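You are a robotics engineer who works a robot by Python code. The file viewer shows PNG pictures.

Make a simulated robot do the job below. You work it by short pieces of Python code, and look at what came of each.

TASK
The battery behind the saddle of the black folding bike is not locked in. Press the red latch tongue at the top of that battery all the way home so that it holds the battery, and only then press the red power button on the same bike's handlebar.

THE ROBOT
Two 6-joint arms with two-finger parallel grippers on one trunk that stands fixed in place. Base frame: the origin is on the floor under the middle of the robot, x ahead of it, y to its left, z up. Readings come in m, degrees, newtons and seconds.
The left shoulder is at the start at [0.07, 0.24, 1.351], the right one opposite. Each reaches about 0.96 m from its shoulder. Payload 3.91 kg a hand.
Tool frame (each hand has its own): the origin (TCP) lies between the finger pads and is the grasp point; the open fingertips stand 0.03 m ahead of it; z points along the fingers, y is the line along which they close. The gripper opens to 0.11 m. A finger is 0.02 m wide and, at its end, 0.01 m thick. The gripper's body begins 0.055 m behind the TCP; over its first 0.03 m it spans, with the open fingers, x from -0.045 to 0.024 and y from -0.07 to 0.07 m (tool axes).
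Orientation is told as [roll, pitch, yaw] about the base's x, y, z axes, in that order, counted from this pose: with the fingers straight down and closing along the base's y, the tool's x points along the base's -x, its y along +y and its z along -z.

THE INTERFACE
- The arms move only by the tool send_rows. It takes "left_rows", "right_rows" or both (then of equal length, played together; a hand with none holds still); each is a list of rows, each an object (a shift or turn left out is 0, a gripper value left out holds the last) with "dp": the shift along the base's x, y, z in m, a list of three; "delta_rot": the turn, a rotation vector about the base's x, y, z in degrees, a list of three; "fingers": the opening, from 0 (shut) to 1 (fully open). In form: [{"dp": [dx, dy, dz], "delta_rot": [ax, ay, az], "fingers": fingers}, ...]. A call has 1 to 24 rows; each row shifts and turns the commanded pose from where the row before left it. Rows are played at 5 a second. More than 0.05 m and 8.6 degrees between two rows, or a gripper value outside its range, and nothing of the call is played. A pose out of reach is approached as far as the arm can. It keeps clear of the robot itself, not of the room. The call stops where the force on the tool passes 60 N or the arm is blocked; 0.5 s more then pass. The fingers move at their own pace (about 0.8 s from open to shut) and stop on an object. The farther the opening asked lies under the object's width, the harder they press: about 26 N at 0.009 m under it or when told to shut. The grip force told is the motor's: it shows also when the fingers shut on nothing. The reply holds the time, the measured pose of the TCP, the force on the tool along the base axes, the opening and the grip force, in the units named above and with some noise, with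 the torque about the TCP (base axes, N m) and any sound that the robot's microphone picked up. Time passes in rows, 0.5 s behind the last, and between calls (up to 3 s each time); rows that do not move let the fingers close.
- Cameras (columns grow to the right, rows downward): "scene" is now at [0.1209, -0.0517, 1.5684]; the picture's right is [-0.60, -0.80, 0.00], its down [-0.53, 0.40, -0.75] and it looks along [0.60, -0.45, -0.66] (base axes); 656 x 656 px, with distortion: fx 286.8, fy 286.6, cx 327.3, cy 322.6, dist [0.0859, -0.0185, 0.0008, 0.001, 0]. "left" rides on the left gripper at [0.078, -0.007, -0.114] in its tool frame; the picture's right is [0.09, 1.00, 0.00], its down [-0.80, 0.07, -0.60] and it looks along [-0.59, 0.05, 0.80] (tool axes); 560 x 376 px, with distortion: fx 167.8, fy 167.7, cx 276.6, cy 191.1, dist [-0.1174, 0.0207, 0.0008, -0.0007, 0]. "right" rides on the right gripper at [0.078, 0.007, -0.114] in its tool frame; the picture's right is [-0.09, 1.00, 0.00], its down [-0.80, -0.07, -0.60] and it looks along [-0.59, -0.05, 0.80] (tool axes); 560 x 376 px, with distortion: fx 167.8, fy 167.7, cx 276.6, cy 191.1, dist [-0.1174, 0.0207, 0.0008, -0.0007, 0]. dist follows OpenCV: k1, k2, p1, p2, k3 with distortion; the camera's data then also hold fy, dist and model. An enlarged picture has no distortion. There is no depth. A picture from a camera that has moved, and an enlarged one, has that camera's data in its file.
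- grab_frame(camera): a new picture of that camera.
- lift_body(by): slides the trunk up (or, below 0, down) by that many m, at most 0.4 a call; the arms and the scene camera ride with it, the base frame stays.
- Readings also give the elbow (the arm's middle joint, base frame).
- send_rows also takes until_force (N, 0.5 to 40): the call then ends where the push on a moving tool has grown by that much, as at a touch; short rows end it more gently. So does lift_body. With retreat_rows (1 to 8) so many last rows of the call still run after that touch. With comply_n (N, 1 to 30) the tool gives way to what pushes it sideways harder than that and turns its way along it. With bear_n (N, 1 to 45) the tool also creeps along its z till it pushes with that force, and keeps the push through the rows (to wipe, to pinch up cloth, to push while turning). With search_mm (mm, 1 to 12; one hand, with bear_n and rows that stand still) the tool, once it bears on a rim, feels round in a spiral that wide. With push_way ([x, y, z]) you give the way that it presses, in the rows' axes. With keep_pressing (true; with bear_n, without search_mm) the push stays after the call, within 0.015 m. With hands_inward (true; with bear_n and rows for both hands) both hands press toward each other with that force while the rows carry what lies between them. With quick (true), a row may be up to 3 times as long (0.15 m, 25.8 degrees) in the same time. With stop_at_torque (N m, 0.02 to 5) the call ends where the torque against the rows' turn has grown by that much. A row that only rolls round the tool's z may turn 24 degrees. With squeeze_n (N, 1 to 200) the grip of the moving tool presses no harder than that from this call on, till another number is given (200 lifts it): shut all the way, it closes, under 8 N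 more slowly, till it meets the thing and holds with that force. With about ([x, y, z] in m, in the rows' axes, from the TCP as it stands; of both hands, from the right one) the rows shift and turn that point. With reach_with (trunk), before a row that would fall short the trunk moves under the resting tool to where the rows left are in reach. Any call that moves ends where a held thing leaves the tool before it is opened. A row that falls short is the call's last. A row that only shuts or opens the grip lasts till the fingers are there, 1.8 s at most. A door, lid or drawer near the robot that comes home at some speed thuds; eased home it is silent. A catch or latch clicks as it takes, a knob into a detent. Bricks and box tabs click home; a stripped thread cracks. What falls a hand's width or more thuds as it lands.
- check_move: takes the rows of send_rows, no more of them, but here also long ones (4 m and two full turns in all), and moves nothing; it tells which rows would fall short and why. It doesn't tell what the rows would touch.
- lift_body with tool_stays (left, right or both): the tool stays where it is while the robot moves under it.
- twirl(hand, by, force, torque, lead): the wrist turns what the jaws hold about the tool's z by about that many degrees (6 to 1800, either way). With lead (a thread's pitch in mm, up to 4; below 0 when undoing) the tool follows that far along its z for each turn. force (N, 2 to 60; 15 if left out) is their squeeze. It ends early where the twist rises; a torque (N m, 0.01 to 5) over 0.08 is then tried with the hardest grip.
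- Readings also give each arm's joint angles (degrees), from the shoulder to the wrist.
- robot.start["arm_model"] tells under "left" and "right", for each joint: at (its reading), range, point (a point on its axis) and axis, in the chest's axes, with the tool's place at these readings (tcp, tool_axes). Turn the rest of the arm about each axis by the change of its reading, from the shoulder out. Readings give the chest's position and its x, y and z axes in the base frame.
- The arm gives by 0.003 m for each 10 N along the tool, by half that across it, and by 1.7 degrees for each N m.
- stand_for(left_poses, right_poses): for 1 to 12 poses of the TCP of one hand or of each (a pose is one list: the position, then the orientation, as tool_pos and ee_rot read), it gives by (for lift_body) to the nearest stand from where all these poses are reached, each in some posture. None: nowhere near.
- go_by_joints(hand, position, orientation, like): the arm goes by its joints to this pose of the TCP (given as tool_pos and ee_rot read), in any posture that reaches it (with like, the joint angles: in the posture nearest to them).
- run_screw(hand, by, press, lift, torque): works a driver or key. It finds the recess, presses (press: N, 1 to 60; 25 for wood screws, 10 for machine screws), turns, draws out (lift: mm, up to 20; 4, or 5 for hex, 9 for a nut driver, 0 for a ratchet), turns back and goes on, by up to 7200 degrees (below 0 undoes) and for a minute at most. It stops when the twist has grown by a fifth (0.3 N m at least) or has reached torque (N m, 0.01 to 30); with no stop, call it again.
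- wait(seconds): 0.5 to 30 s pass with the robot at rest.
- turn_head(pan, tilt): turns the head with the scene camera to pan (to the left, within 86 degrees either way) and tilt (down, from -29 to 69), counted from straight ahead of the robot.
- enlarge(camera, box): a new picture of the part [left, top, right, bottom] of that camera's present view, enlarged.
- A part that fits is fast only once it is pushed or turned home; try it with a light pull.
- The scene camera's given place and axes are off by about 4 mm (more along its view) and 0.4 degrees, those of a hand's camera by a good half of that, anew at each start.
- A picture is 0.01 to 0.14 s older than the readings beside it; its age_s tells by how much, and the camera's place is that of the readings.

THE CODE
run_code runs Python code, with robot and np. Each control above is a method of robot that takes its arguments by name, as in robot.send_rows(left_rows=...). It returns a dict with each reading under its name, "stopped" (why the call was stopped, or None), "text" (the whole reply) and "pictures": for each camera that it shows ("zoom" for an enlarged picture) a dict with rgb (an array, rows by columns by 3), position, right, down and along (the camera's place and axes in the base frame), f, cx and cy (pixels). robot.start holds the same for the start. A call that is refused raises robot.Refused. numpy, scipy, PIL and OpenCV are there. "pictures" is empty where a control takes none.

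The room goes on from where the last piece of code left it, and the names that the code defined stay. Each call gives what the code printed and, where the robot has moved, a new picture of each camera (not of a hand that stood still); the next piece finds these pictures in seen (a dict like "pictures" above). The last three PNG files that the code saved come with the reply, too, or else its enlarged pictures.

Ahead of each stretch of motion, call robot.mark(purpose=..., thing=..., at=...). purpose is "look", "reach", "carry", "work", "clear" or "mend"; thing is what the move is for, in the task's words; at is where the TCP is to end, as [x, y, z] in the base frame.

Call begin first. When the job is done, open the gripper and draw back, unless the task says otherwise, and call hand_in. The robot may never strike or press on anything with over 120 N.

Request:
begin()

```text
The code runs in /workdir/runs/start0.
time: 0.0
left_tool_pos: [0.4499, 0.3793, 1.2947]
left_ee_rot: [-0.1, 0.1, 0.0]
left_contact_force: [-1.0, 0.6, 0.4]
left_ft_torque: [-0.01, 0.01, -0.01]
left_opening: 0.1098
left_gripper_force: 0.0
left_joint angles: [-11.5, 146.4, 0.0, 119.5, 138.4, -54.8, 19.5]
left_elbow: [0.1578, 0.4664, 1.6792]
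right_tool_pos: [0.4014, -0.4163, 1.3368]
right_ee_rot: [0.0, 0.1, -0.1]
right_contact_force: [0.7, -0.5, -0.1]
right_ft_torque: [0.02, -0.05, -0.02]
right_opening: 0.11
right_gripper_force: 0.1
right_joint angles: [3.2, 132.2, 0.0, 121.7, -51.0, 72.2, -155.9]
right_elbow: [0.0785, -0.5445, 1.6269]
trunk travel left (down, up): [-0.846, 0.094]
chest position: [0.0024, -0.0009, 1.3507]
chest axes: [[1.0, 0.0002, -0.0019], [-0.0002, 1.0, 0.0003], [0.0019, -0.0003, 1.0]]
head pan, tilt: [-37.0, 41.2]
at 0 s; pictures: scene, right, left
```

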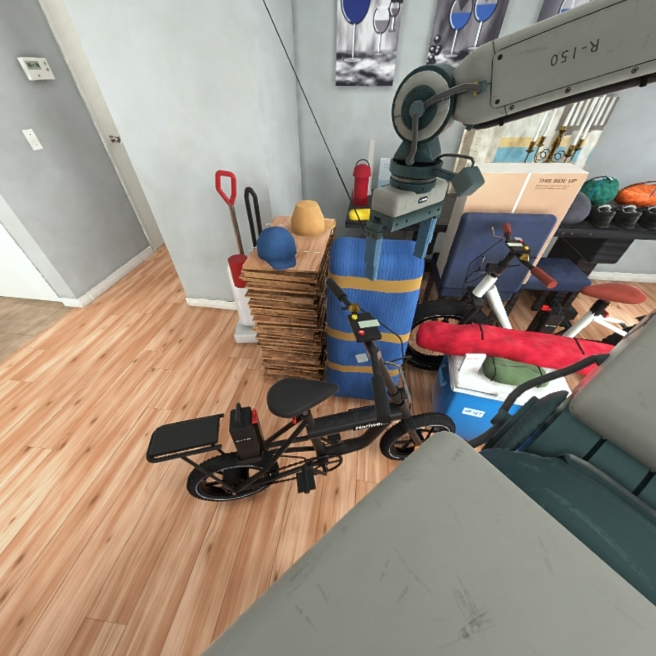

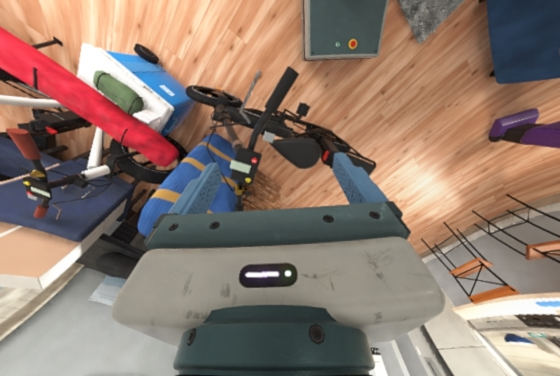

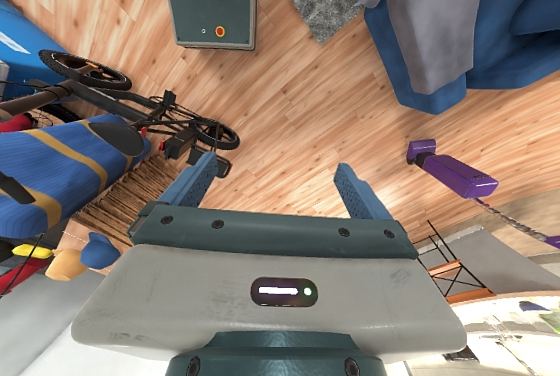

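```python
print(robot.start.keys())
for k,v in robot.start['pictures'].items():
    print(k,{a:b for a,b in v.items() if a!='rgb'})
print(robot.start['arm_model'])
z1=robot.enlarge(camera='scene',box=[205,375,305,475])
z2=robot.enlarge(camera='scene',box=[315,270,415,370])
z3=robot.enlarge(camera='scene',box=[130,240,470,580])
for z in (z1,z2,z3):
    print({a:b for a,b in z['pictures']['zoom'].items() if a!='rgb'}, z['pictures']['zoom']['rgb'].shape)
print(z1['text'])
```

```text
dict_keys(['stopped', 'text', 'time', 'left_tool_pos', 'left_ee_rot', 'left_contact_force', 'left_ft_torque', 'left_opening', 'left_gripper_force', 'left_joint angles', 'left_elbow', 'right_tool_pos', 'right_ee_rot', 'right_contact_force', 'right_ft_torque', 'right_opening', 'right_gripper_force', 'right_joint angles', 'right_elbow', 'trunk travel left (down, up)', 'chest position', 'chest axes', 'head pan, tilt', 'pictures', 'arm_model'])
scene {'position': array([ 0.1209, -0.0517,  1.5684]), 'right': array([-0.6021, -0.7984,  0.0009]), 'down': array([-0.5277,  0.3971, -0.7509]), 'along': array([ 0.5992, -0.4526, -0.6604]), 'f': 286.8, 'cx': 327.3, 'cy': 322.6, 'fy': 286.6, 'dist': array([ 0.0859, -0.0185,  0.0008,  0.001 ,  0.    ]), 'model': 'radial', 'age_s': 0.031}
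right {'position': array([ 0.3218, -0.4086,  1.4522]), 'right': array([ 8.890e-02,  9.961e-01, -2.000e-04]), 'down': array([ 0.8021, -0.0715,  0.593 ]), 'along': array([ 0.5907, -0.0529, -0.8052]), 'f': 167.8, 'cx': 276.6, 'cy': 191.1, 'fy': 167.7, 'dist': array([-0.1174,  0.0207,  0.0008, -0.0007,  0.    ]), 'model': 'radial', 'age_s': 0.035}
left {'position': array([0.3734, 0.371 , 1.4077]), 'right': array([-8.730e-02,  9.962e-01, -4.000e-04]), 'down': array([0.8012, 0.0705, 0.5942]), 'along': array([ 0.592 ,  0.0516, -0.8043]), 'f': 167.8, 'cx': 276.6, 'cy': 191.1, 'fy': 167.7, 'dist': array([-0.1174,  0.0207,  0.0008, -0.0007,  0.    ]), 'model': 'radial', 'age_s': 0.033}
{'left': {'at': [-11.52, 146.41, 0.0, 119.51, 138.44, -54.79, 19.48], 'range': [[-66.0, 170.0], [-23.0, 147.0], [0.0, 0.0], [2.0, 144.0], [-164.0, 164.0], [-115.0, 115.0], [-172.0, 172.0]], 'point': [[0.0674, 0.1662, 0.0008], [0.0674, 0.2404, 0.0008], [0.0877, 0.3084, 0.1012], [0.1546, 0.4673, 0.3315], [0.256, 0.4455, 0.2776], [0.445, 0.3788, 0.137], [0.4451, 0.3788, 0.082]], 'axis': [[0.0, -1.0, 0.0003], [0.9802, -0.0001, -0.1978], [0.0, 0.0, 0.0], [-0.1095, 0.8329, -0.5426], [-0.7719, 0.2727, 0.5743], [-0.3335, -0.9427, -0.0007], [-0.003, 0.0003, 1.0]], 'slides': [False, False, False, False, False, False, False], 'tcp': [0.4455, 0.3787, -0.053], 'tool_axes': [[-1.0, 0.0001, -0.003], [0.0001, 1.0, -0.0003], [0.003, -0.0003, -1.0]]}, 'right': {'at': [3.21, 132.21, 0.0, 121.65, -50.96, 72.23, -155.92], 'range': [[-66.0, 170.0], [-23.0, 147.0], [0.0, 0.0], [2.0, 144.0], [-164.0, 164.0], [-115.0, 115.0], [-172.0, 172.0]], 'point': [[0.0674, -0.1654, 0.0009], [0.0674, -0.2396, 0.0009], [0.0626, -0.3307, 0.0834], [0.0714, -0.5433, 0.2771], [0.1815, -0.5111, 0.2542], [0.3945, -0.416, 0.1801], [0.3947, -0.416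, 0.1251]], 'axis': [[0.0, -1.0, 0.0003], [-0.9983, 0.0, -0.0578], [0.0, 0.0, 0.0], [-0.0428, 0.672, 0.7393], [0.8702, 0.3886, -0.3028], [-0.4082, 0.9129, -0.0015], [0.0029, -0.0003, -1.0]], 'slides': [False, False, False, False, False, False, False], 'tcp': [0.3951, -0.416, -0.0099], 'tool_axes': [[-1.0, -0.0002, -0.0029], [-0.0002, 1.0, -0.0003], [0.0029, -0.0003, -1.0]]}}
{'position': array([ 0.1209, -0.0517,  1.5684]), 'right': array([-0.6021, -0.7984,  0.0009]), 'down': array([-0.5277,  0.3971, -0.7509]), 'along': array([ 0.5992, -0.4526, -0.6604]), 'f': 1911.4, 'cx': 801.9, 'cy': -340.3, 'age_s': 0.031} (656, 656, 3)
{'position': array([ 0.1209, -0.0517,  1.5684]), 'right': array([-0.6021, -0.7984,  0.0009]), 'down': array([-0.5277,  0.3971, -0.7509]), 'along': array([ 0.5992, -0.4526, -0.6604]), 'f': 1886.5, 'cx': 82.5, 'cy': 345.0, 'age_s': 0.031} (656, 656, 3)
{'position': array([ 0.1209, -0.0517,  1.5684]), 'right': array([-0.6021, -0.7984,  0.0009]), 'down': array([-0.5277,  0.3971, -0.7509]), 'along': array([ 0.5992, -0.4526, -0.6604]), 'f': 571.3, 'cx': 379.0, 'cy': 166.5, 'age_s': 0.031} (656, 656, 3)
6.66 times; it has an f, cx and cy of its own
at 0 s; pictures: 002_zoom.png, 003_zoom.png, 004_zoom.png
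```

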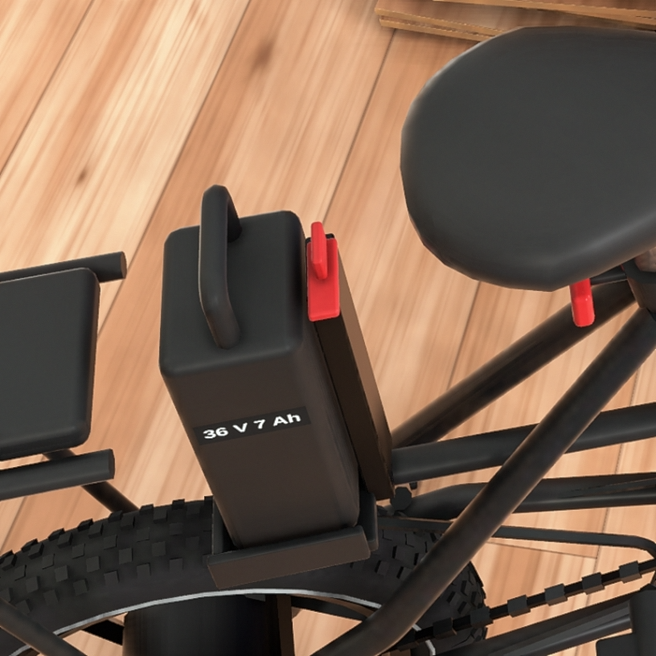

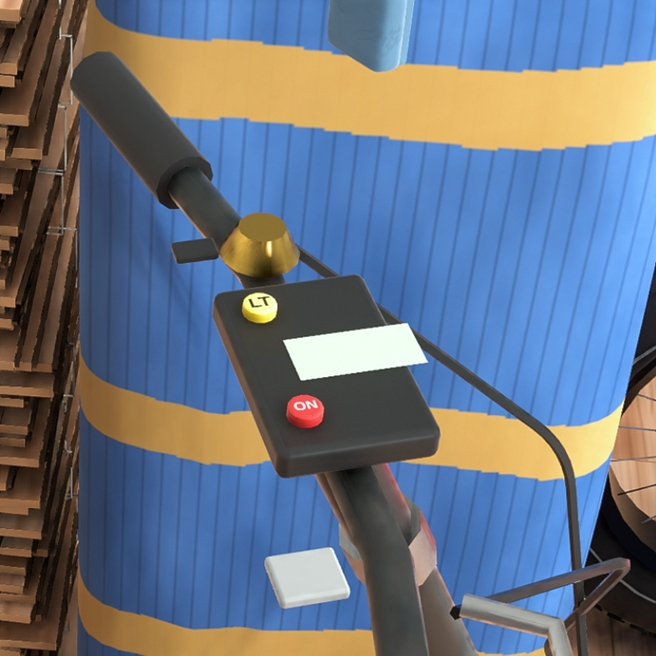

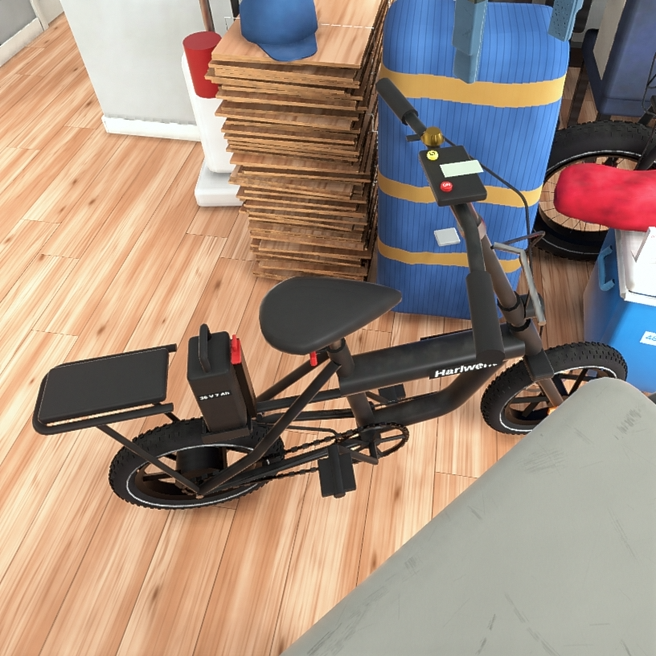

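```python
zs1=robot.enlarge(camera='scene',box=[230,392,280,442])['pictures']['zoom']
r1=robot.enlarge(camera='right',box=[295,125,365,195])['pictures']['zoom']
l1=robot.enlarge(camera='left',box=[130,110,200,180])['pictures']['zoom']
Z1=z1['pictures']['zoom'];Z2=z2['pictures']['zoom'];Z3=z3['pictures']['zoom']
for z in (zs1,r1,l1):
    print({a:b for a,b in z.items() if a!='rgb'}, z['rgb'].shape)
```

```text
{'position': array([ 0.1209, -0.0517,  1.5684]), 'right': array([-0.6021, -0.7984,  0.0009]), 'down': array([-0.5277,  0.3971, -0.7509]), 'along': array([ 0.5992, -0.4526, -0.6604]), 'f': 3802.1, 'cx': 1273.3, 'cy': -904.9, 'age_s': 0.031} (656, 656, 3)
{'position': array([ 0.3218, -0.4086,  1.4522]), 'right': array([ 8.890e-02,  9.961e-01, -2.000e-04]), 'down': array([ 0.8021, -0.0715,  0.593 ]), 'along': array([ 0.5907, -0.0529, -0.8052]), 'f': 853.2, 'cx': -4.4, 'cy': 355.1, 'age_s': 0.035} (375, 560, 3)
{'position': array([0.3734, 0.371 , 1.4077]), 'right': array([-8.730e-02,  9.962e-01, -4.000e-04]), 'down': array([0.8012, 0.0705, 0.5942]), 'along': array([ 0.592 ,  0.0516, -0.8043]), 'f': 782.6, 'cx': 848.8, 'cy': 428.4, 'age_s': 0.033} (375, 560, 3)
at 0 s; pictures: 005_zoom.png, 006_zoom.png, 007_zoom.png
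```

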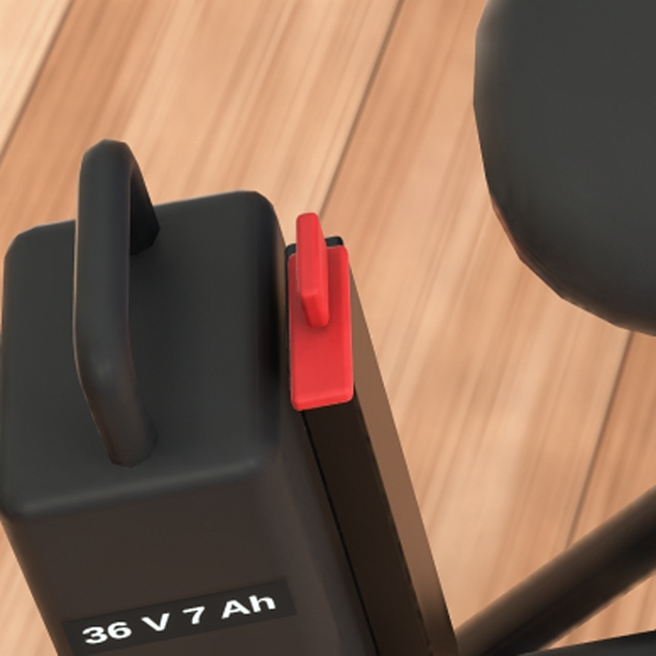

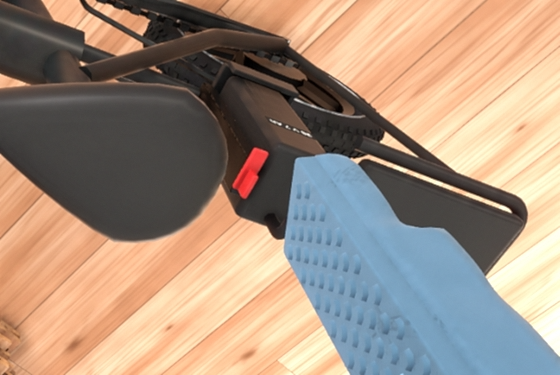

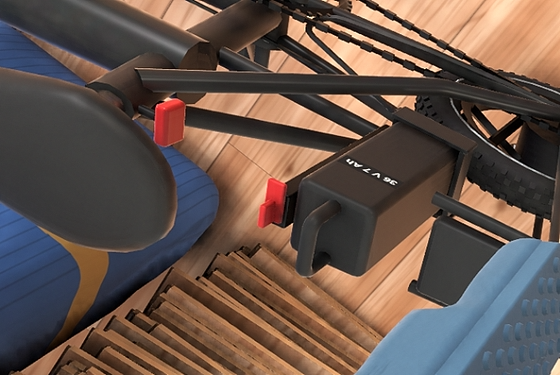

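```python
from PIL import Image
import cv2
r2=robot.enlarge(camera='right',box=[305,141,347,169])['pictures']['zoom']
l2=robot.enlarge(camera='left',box=[145,135,181,159])['pictures']['zoom']
r3=robot.enlarge(camera='right',box=[215,140,281,184])['pictures']['zoom']
for z in (r2,l2,r3):
    print({a:b for a,b in z.items() if a!='rgb'}, z['rgb'].shape)
def sv(z,name,s=2):
    im=Image.fromarray(z['rgb']); im.resize((im.width*s,im.height*s),Image.BICUBIC).save(name)
sv(r2,'a.png');sv(l2,'b.png');sv(r3,'c.png')
```

```text
{'position': array([ 0.3218, -0.4086,  1.4522]), 'right': array([ 8.890e-02,  9.961e-01, -2.000e-04]), 'down': array([ 0.8021, -0.0715,  0.593 ]), 'along': array([ 0.5907, -0.0529, -0.8052]), 'f': 1989.9, 'cx': -320.8, 'cy': 626.7, 'age_s': 0.035} (375, 560, 3)
{'position': array([0.3734, 0.371 , 1.4077]), 'right': array([-8.730e-02,  9.962e-01, -4.000e-04]), 'down': array([0.8012, 0.0705, 0.5942]), 'along': array([ 0.592 ,  0.0516, -0.8043]), 'f': 1989.9, 'cx': 1724.4, 'cy': 751.4, 'age_s': 0.033} (375, 560, 3)
{'position': array([ 0.3218, -0.4086,  1.4522]), 'right': array([ 8.890e-02,  9.961e-01, -2.000e-04]), 'down': array([ 0.8021, -0.0715,  0.593 ]), 'along': array([ 0.5907, -0.0529, -0.8052]), 'f': 1384.5, 'cx': 522.1, 'cy': 433.8, 'age_s': 0.035} (375, 560, 3)
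at 0 s; pictures: a.png, b.png, c.png
```

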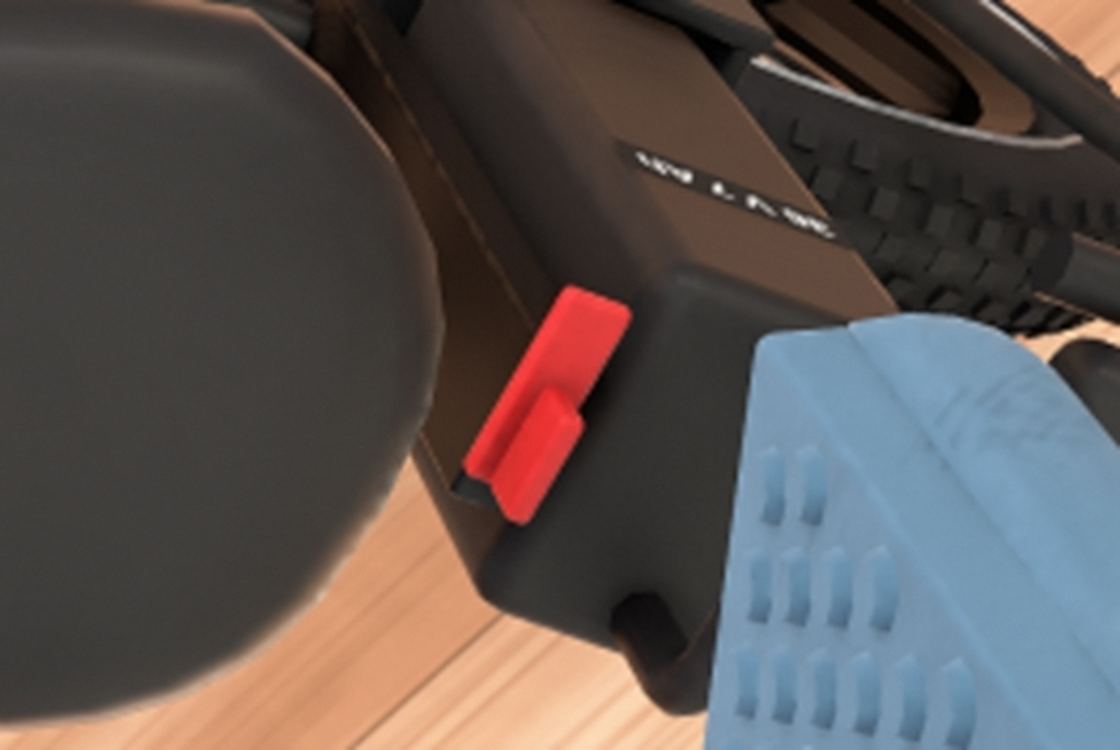

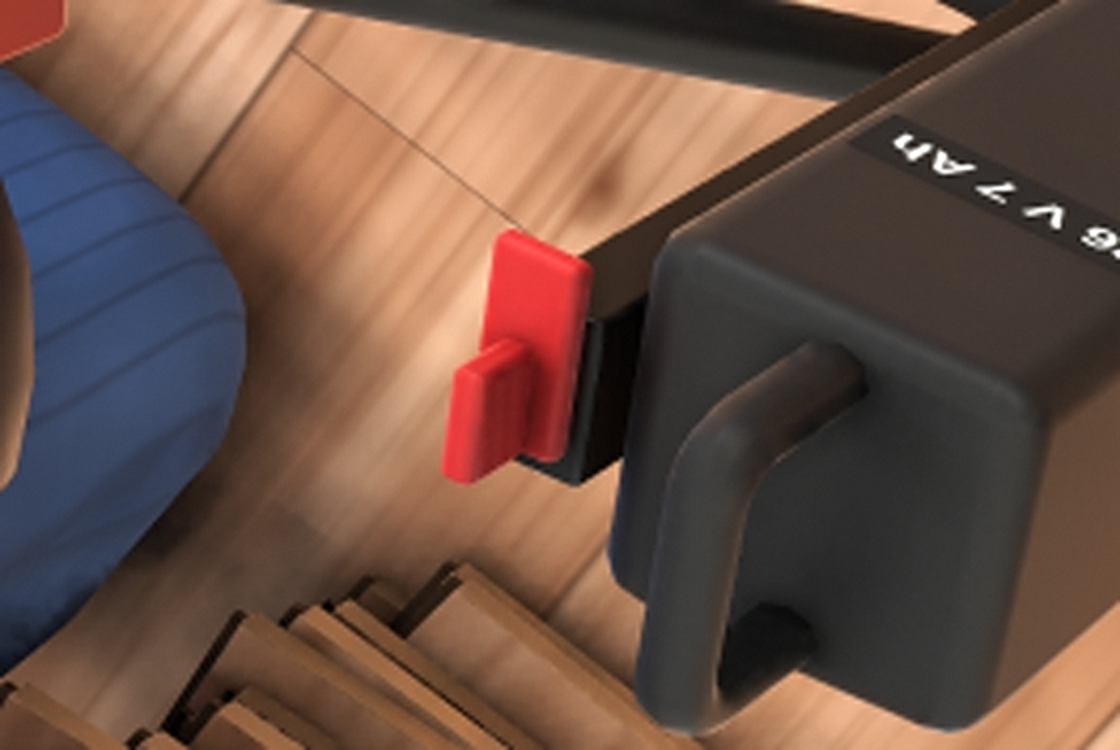

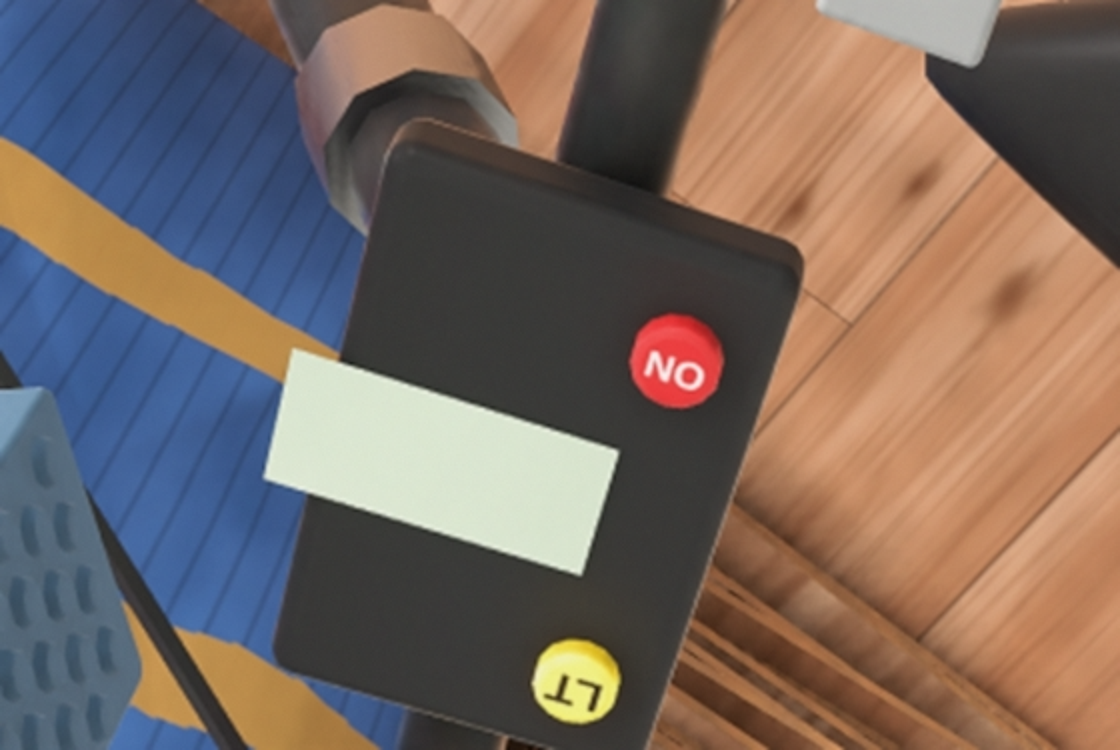

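```python
np.set_printoptions(precision=4,suppress=True)
def ray(z,u,v,s=1):
    u=(u+.5)/s-.5;v=(v+.5)/s-.5
    if 'dist' in z:
        K=np.array([[z['f'],0,z['cx']],[0,z['fy'],z['cy']],[0,0,1]])
        x,y=cv2.undistortPointsIter(np.array([[[u,v]]],float),K,np.array(z['dist']),None,None,(3,100,1e-9))[0,0]
    else:
        x=(u-z['cx'])/z['f'];y=(v-z['cy'])/z['f']
    d=z['along']+x*z['right']+y*z['down']
    return np.array(z['position']),d/np.linalg.norm(d)
def tri(*rays):
    A=np.zeros((3,3));b=np.zeros(3)
    for p,d in rays:
        M=np.eye(3)-np.outer(d,d);A+=M;b+=M@p
    X=np.linalg.solve(A,b)
    return X,np.array([np.linalg.norm(np.cross(X-p,d)) for p,d in rays])
def proj(z,X,s=1):
    d=np.array(X)-z['position'];x=d@z['right']/(d@z['along']);y=d@z['down']/(d@z['along'])
    if 'dist' in z:
        k1,k2,p1,p2,k3=z['dist'];r=x*x+y*y;g=1+k1*r+k2*r*r
        x,y=x*g+2*p1*x*y+p2*(r+2*x*x),y*g+p1*(r+2*y*y)+2*p2*x*y
    return (np.array([z['cx']+z['f']*x,z['cy']+z.get('fy',z['f'])*y])+.5)*s-.5
def onz(r,h):
    p,d=r;return p+d*(h-p[2])/d[2]
print('near batt',tri(ray(zs1,294,406),ray(r2,632,308,2),ray(l2,588,263,2)))
print('near front',tri(ray(zs1,353,399),ray(r2,567,286,2),ray(l2,503,230,2)))
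print('far front',tri(ray(zs1,347,247),ray(r2,465,470,2)))
print('far batt',tri(ray(zs1,288,254),ray(l2,558,462,2)))
print('tab near',tri(ray(zs1,313,290),ray(r2,572,418,2),ray(l2,468,370,2)))
print('tab far',tri(ray(zs1,307,214),ray(r2,515,522,2),ray(l2,455,480,2)))
print('ON',tri(ray(Z2,305.5,406),ray(r3,675,372,2)))
print('LT',tri(ray(Z2,259,302),ray(r3,574,691,2)))
print('screen',tri(ray(Z2,283,340),ray(r3,582,576,2)),tri(ray(Z2,303,380),ray(r3,620,451,2)),tri(ray(Z2,428,362),ray(r3,293,348,2)),tri(ray(Z2,407,323),ray(r3,264,479,2)))
print('batt near front',tri(ray(zs1,268,468),ray(r2,672,275,2),ray(l2,680,245,2)))
print('batt near rear',tri(ray(zs1,12,510),ray(l2,1040,405,2)))
print('batt far front',tri(ray(zs1,268,196),ray(r2,480,590,2),ray(l2,615,575,2)))
print('label A',tri(ray(zs1,232,610),ray(r2,680,175,2),ray(l2,935,165,2)))
print('seat clamp red',tri(ray(Z1,584,322),ray(l1,170,103)))
```

```text
near batt (array([ 0.692 , -0.1637,  0.6398]), array([0.006 , 0.0027, 0.0038]))
near front (array([ 0.686 , -0.1778,  0.6389]), array([0.0052, 0.0028, 0.0029]))
far front (array([ 0.7295, -0.1969,  0.6391]), array([0.0041, 0.0041]))
far batt (array([ 0.7312, -0.1792,  0.6474]), array([0.0044, 0.0044]))
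tab near (array([ 0.7072, -0.1802,  0.6597]), array([0.0059, 0.0027, 0.0036]))
tab far (array([ 0.7303, -0.19  ,  0.6596]), array([0.0053, 0.0025, 0.0033]))
ON (array([ 0.5391, -0.4928,  1.0036]), array([0.0031, 0.0031]))
LT (array([ 0.6055, -0.524 ,  1.0019]), array([0.0034, 0.0034]))
screen (array([ 0.5824, -0.5187,  0.9977]), array([0.0031, 0.0031])) (array([ 0.5556, -0.5064,  0.9996]), array([0.0028, 0.0028])) (array([ 0.5309, -0.5608,  0.9987]), array([0.0034, 0.0034])) (array([ 0.557 , -0.5733,  0.9974]), array([0.0033, 0.0033]))
batt near front (array([ 0.6903, -0.1522,  0.6268]), array([0.0041, 0.0022, 0.0023]))
batt near rear (array([ 0.7181, -0.0903,  0.6296]), array([0.004, 0.004]))
batt far front (array([ 0.7635, -0.1882,  0.6278]), array([0.0053, 0.0026, 0.0031]))
label A (array([ 0.6932, -0.1333,  0.5666]), array([0.0057, 0.0032, 0.0031]))
seat clamp red (array([ 0.6377, -0.2905,  0.5835]), array([0.0019, 0.0019]))
at 0 s; pictures: none, as the robot has not moved
```

```python
o1=robot.enlarge(camera='scene',box=[520,285,575,340])['pictures']['zoom']
o2=robot.enlarge(camera='right',box=[25,110,85,150])['pictures']['zoom']
o3=robot.enlarge(camera='left',box=[153,140,171,152])['pictures']['zoom']
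sv(o1,'a.png',1);sv(o2,'b.png')
im=(255*(o3['rgb']/255.)**0.6).astype(np.uint8);sv({'rgb':im},'c.png')
```

```text
at 0 s; pictures: a.png, b.png, c.png
```

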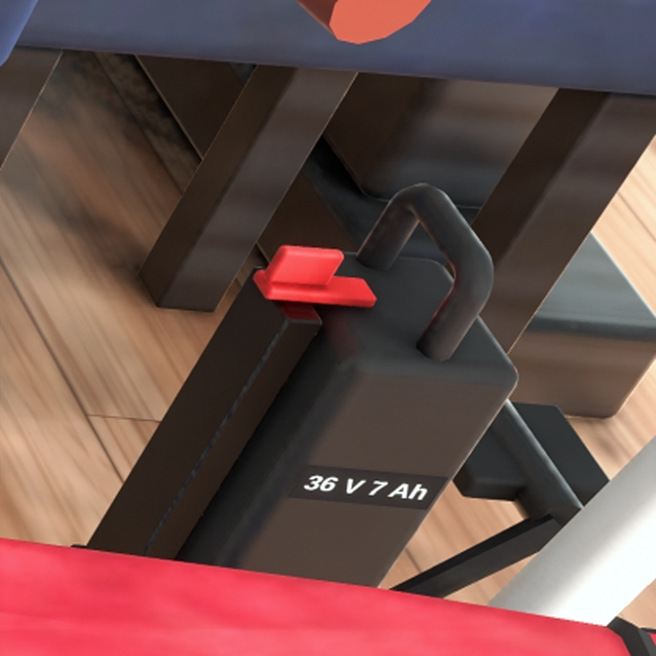

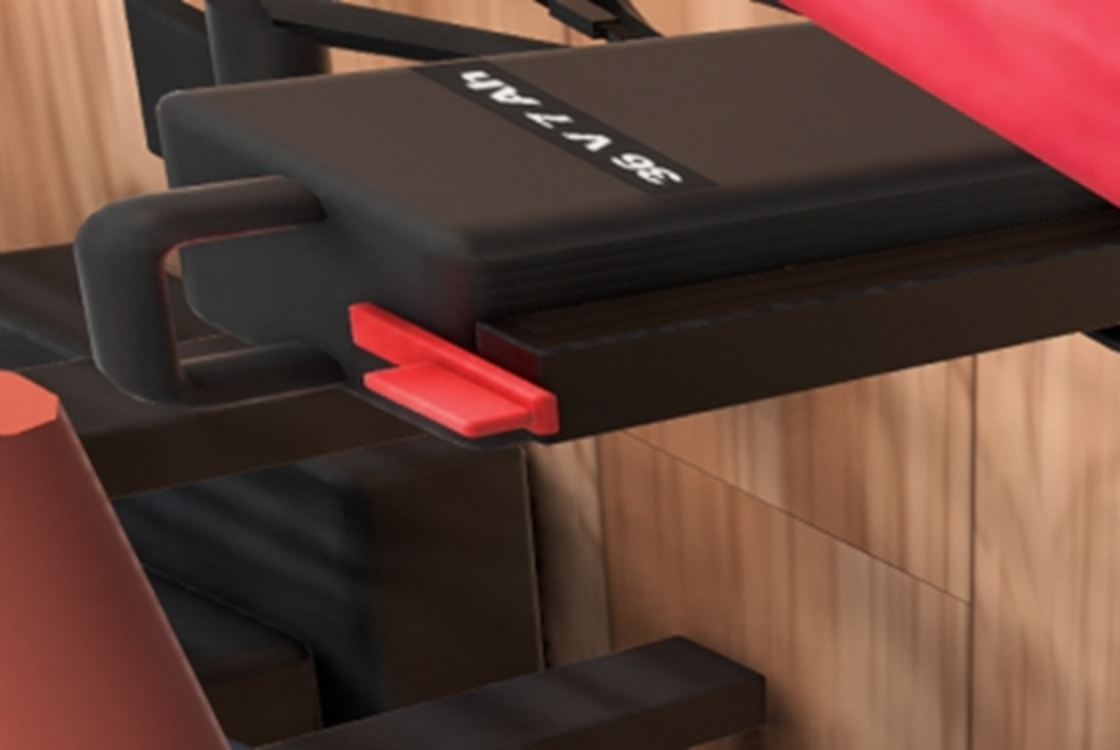

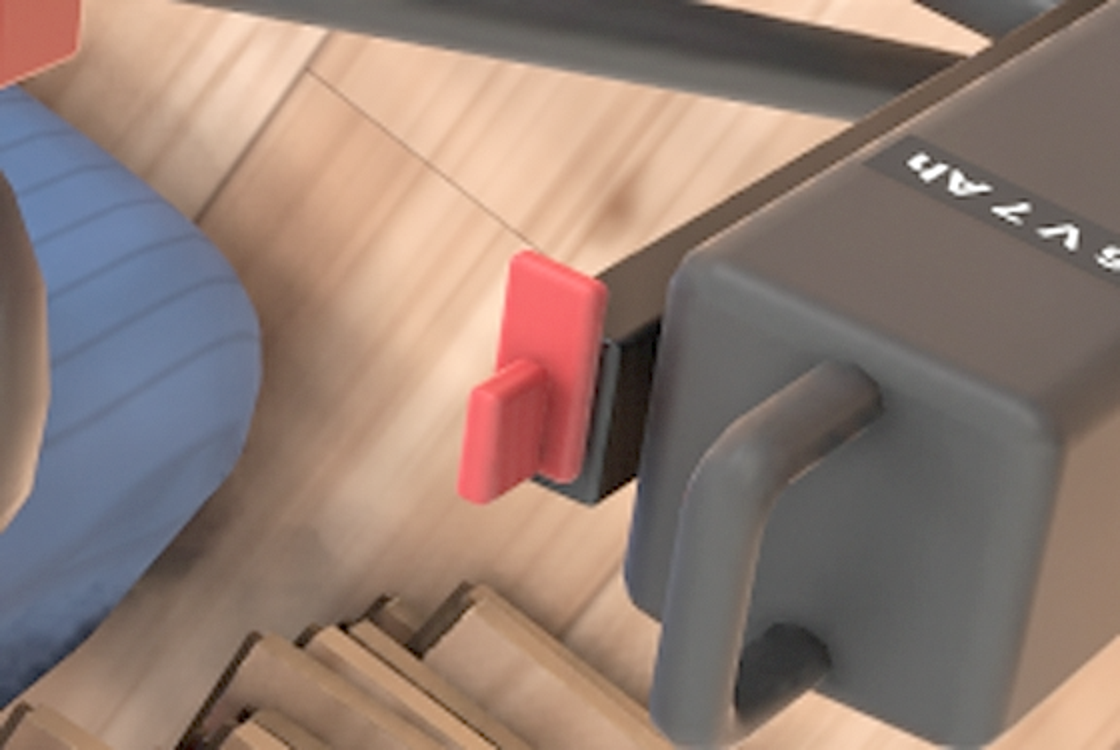

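```python
s4=robot.enlarge(camera='scene',box=[250,300,410,460])['pictures']['zoom']
r4=robot.enlarge(camera='right',box=[190,60,370,180])['pictures']['zoom']
l4=robot.enlarge(camera='left',box=[10,80,190,200])['pictures']['zoom']
sv(s4,'a.png',2);sv(r4,'b.png');sv(l4,'c.png')
```

```text
at 0 s; pictures: a.png, b.png, c.png
```

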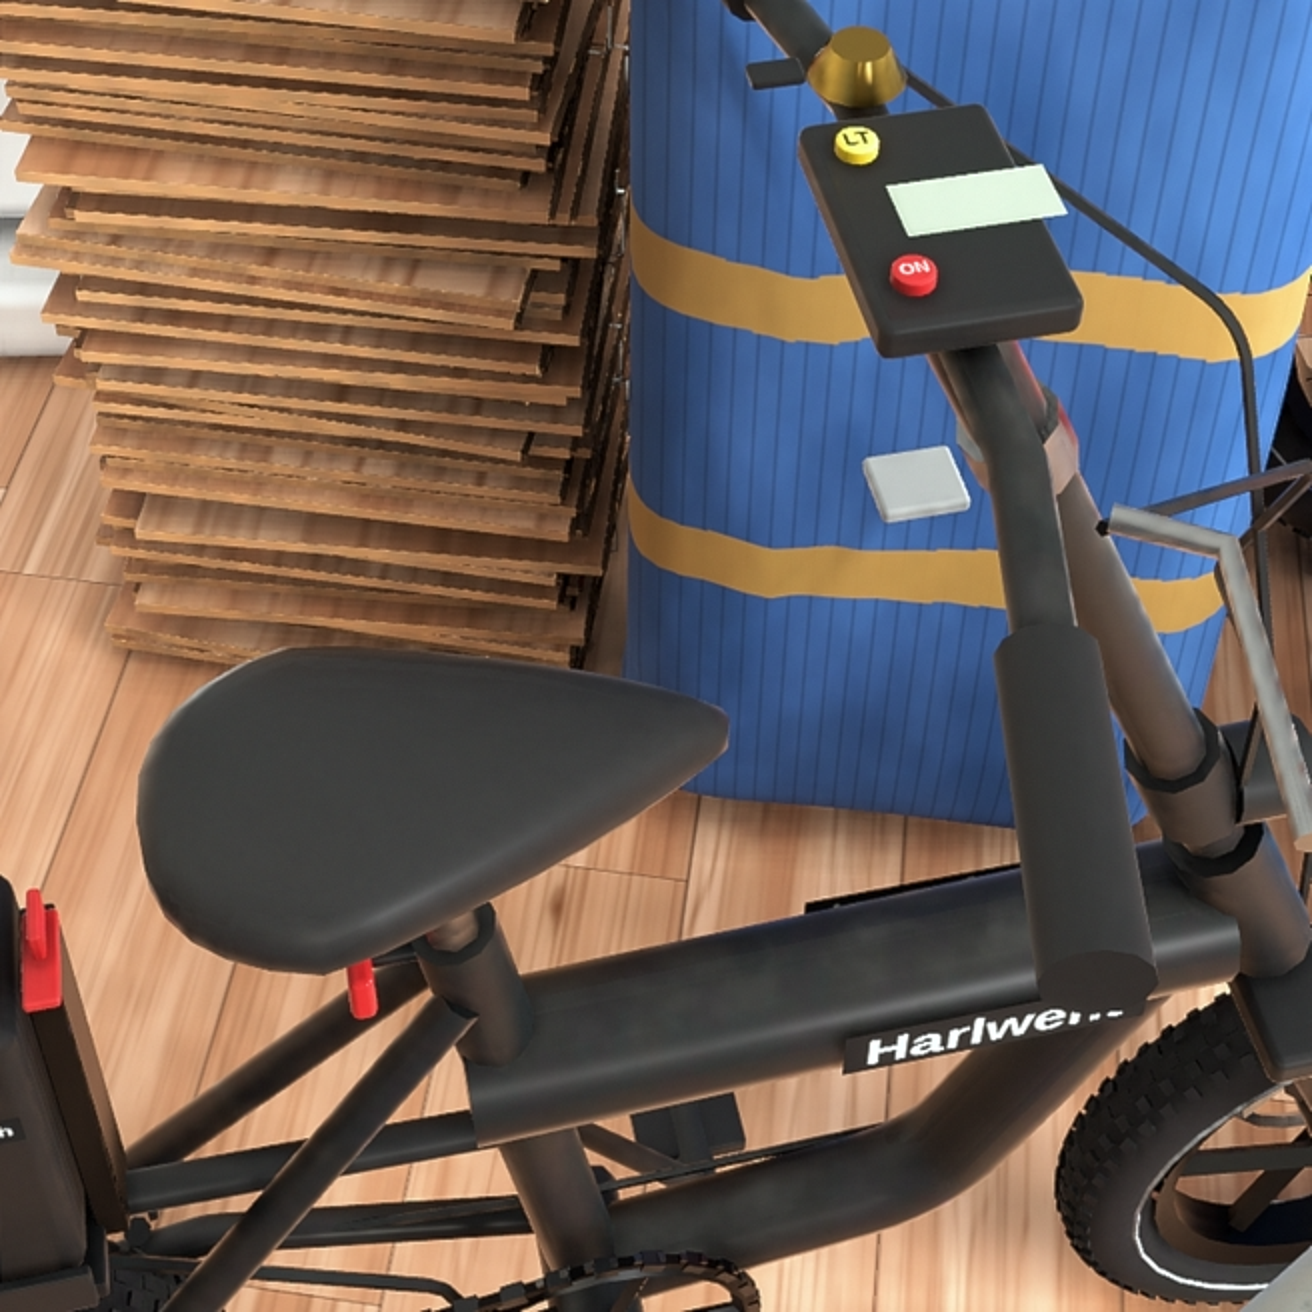

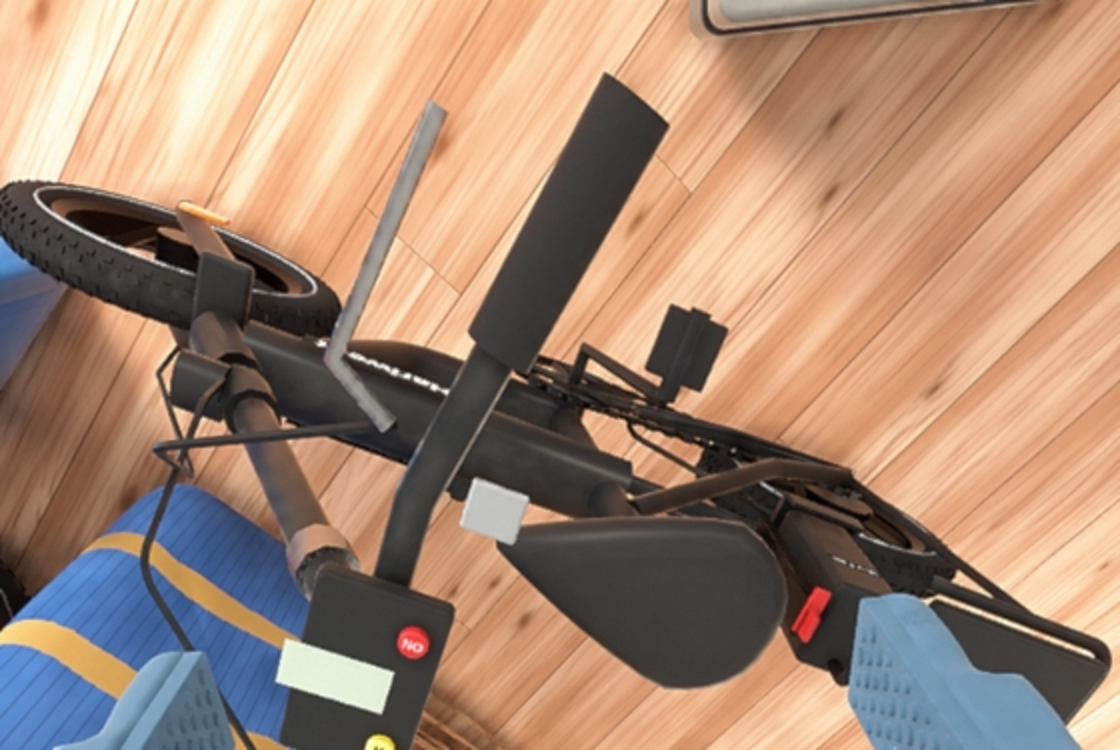

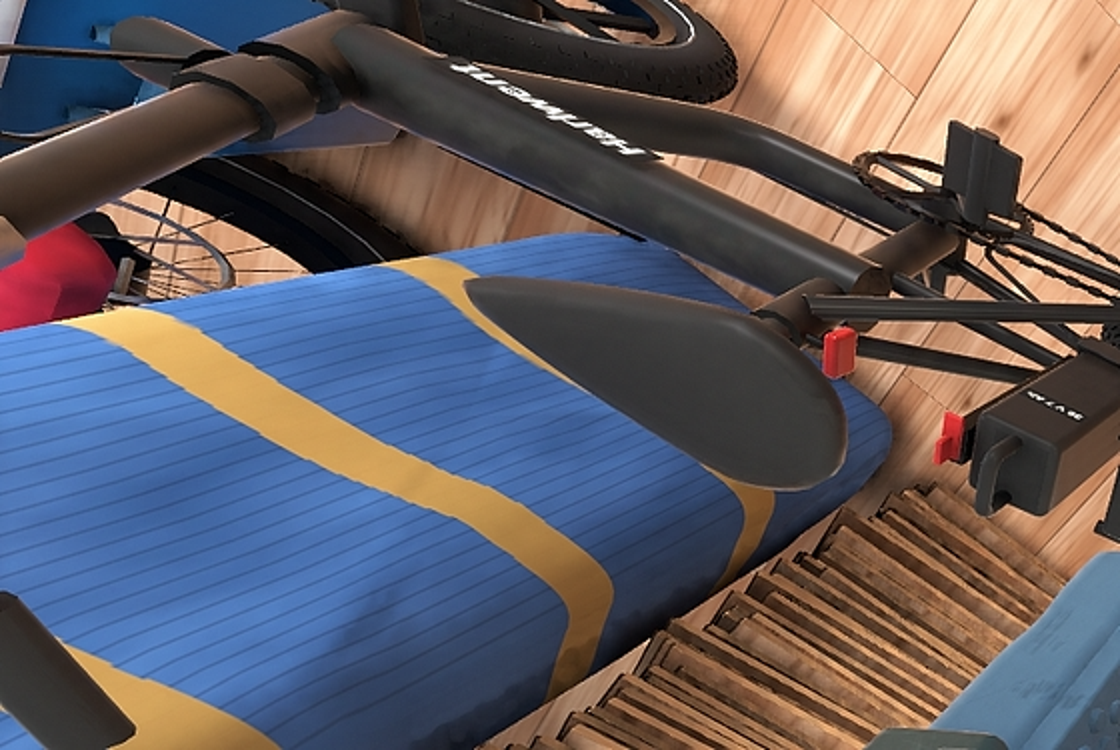

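```python
print('nose',tri(ray(s4,728,725,2),ray(r4,497,540,2),ray(l4,465,287,2)))
print('grip end',tri(ray(s4,1098,980,2),ray(r4,637,100,2)))
print('grip in',tri(ray(s4,1047,655,2),ray(r4,497,353,2)))
print('throttle',tri(ray(s4,915,480,2),ray(r4,495,512,2)))
P0=np.array([0.719,-0.185,0.64])
a=np.radians(65.7);B=np.array([np.cos(a),np.sin(a),0]);N=np.array([-np.sin(a),np.cos(a),0]) # rearward, near side
os_=[(728,725),(700,700),(580,672),(300,647),(220,675),(160,730),(137,800),(148,880),(190,938),(250,965),(325,973),(480,905),(715,755)]
or_=[(497,540),(530,520),(700,516),(750,525),(778,555),(786,595),(778,630),(750,668),(705,686),(665,686),(620,660),(510,560)]
ol_=[(465,287),(490,276),(600,283),(750,313),(800,350),(840,400),(848,440),(835,477),(795,490),(740,483),(700,463),(570,380),(475,310)]
for h in (0.70,0.72,0.74,0.76,0.78):
    print(h)
    for z,o in ((s4,os_),(r4,or_),(l4,ol_)):
        Q=np.array([onz(ray(z,u,v,2),h)-P0 for u,v in o])
        print('  B',(Q@B).min().round(3),(Q@B).max().round(3),'N',(Q@N).min().round(3),(Q@N).max().round(3))
print('handle near foot',tri(ray(zs1,130,445),ray(l2,835,365,2)))
print('handle near top',tri(ray(zs1,103,345),ray(l2,705,455,2)))
print('handle far top',tri(ray(zs1,106,175),ray(l2,680,690,2)))
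sv(robot.start['pictures']['right'],'a.png',2)
g=robot.enlarge(camera='scene',box=[330,60,560,290])['pictures']['zoom'];sv(g,'b.png',2)
```

```text
nose (array([ 0.5885, -0.4623,  0.7109]), array([0.0053, 0.0033, 0.0025]))
grip end (array([ 0.3177, -0.3649,  0.974 ]), array([0.0036, 0.0036]))
grip in (array([ 0.4068, -0.4331,  0.9721]), array([0.0036, 0.0036]))
throttle (array([ 0.4788, -0.442 ,  0.9822]), array([0.004, 0.004]))
0.7
  B -0.305 -0.047 N -0.091 0.075
  B -0.309 -0.05 N -0.078 0.082
  B -0.317 -0.05 N -0.084 0.086
0.72
  B -0.3 -0.049 N -0.075 0.087
  B -0.31 -0.058 N -0.069 0.087
  B -0.298 -0.039 N -0.066 0.099
0.74
  B -0.296 -0.051 N -0.059 0.099
  B -0.312 -0.067 N -0.059 0.092
  B -0.279 -0.027 N -0.048 0.112
0.76
  B -0.292 -0.052 N -0.043 0.111
  B -0.313 -0.075 N -0.05 0.097
  B -0.26 -0.015 N -0.031 0.125
0.78
  B -0.288 -0.054 N -0.027 0.123
  B -0.315 -0.083 N -0.041 0.102
  B -0.24 -0.003 N -0.013 0.138
handle near foot (array([ 0.7084, -0.1217,  0.6418]), array([0.0044, 0.0044]))
handle near top (array([ 0.7105, -0.1245,  0.6845]), array([0.0048, 0.0048]))
handle far top (array([ 0.7614, -0.1469,  0.6803]), array([0.0033, 0.0033]))
at 0 s; pictures: a.png, b.png
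```

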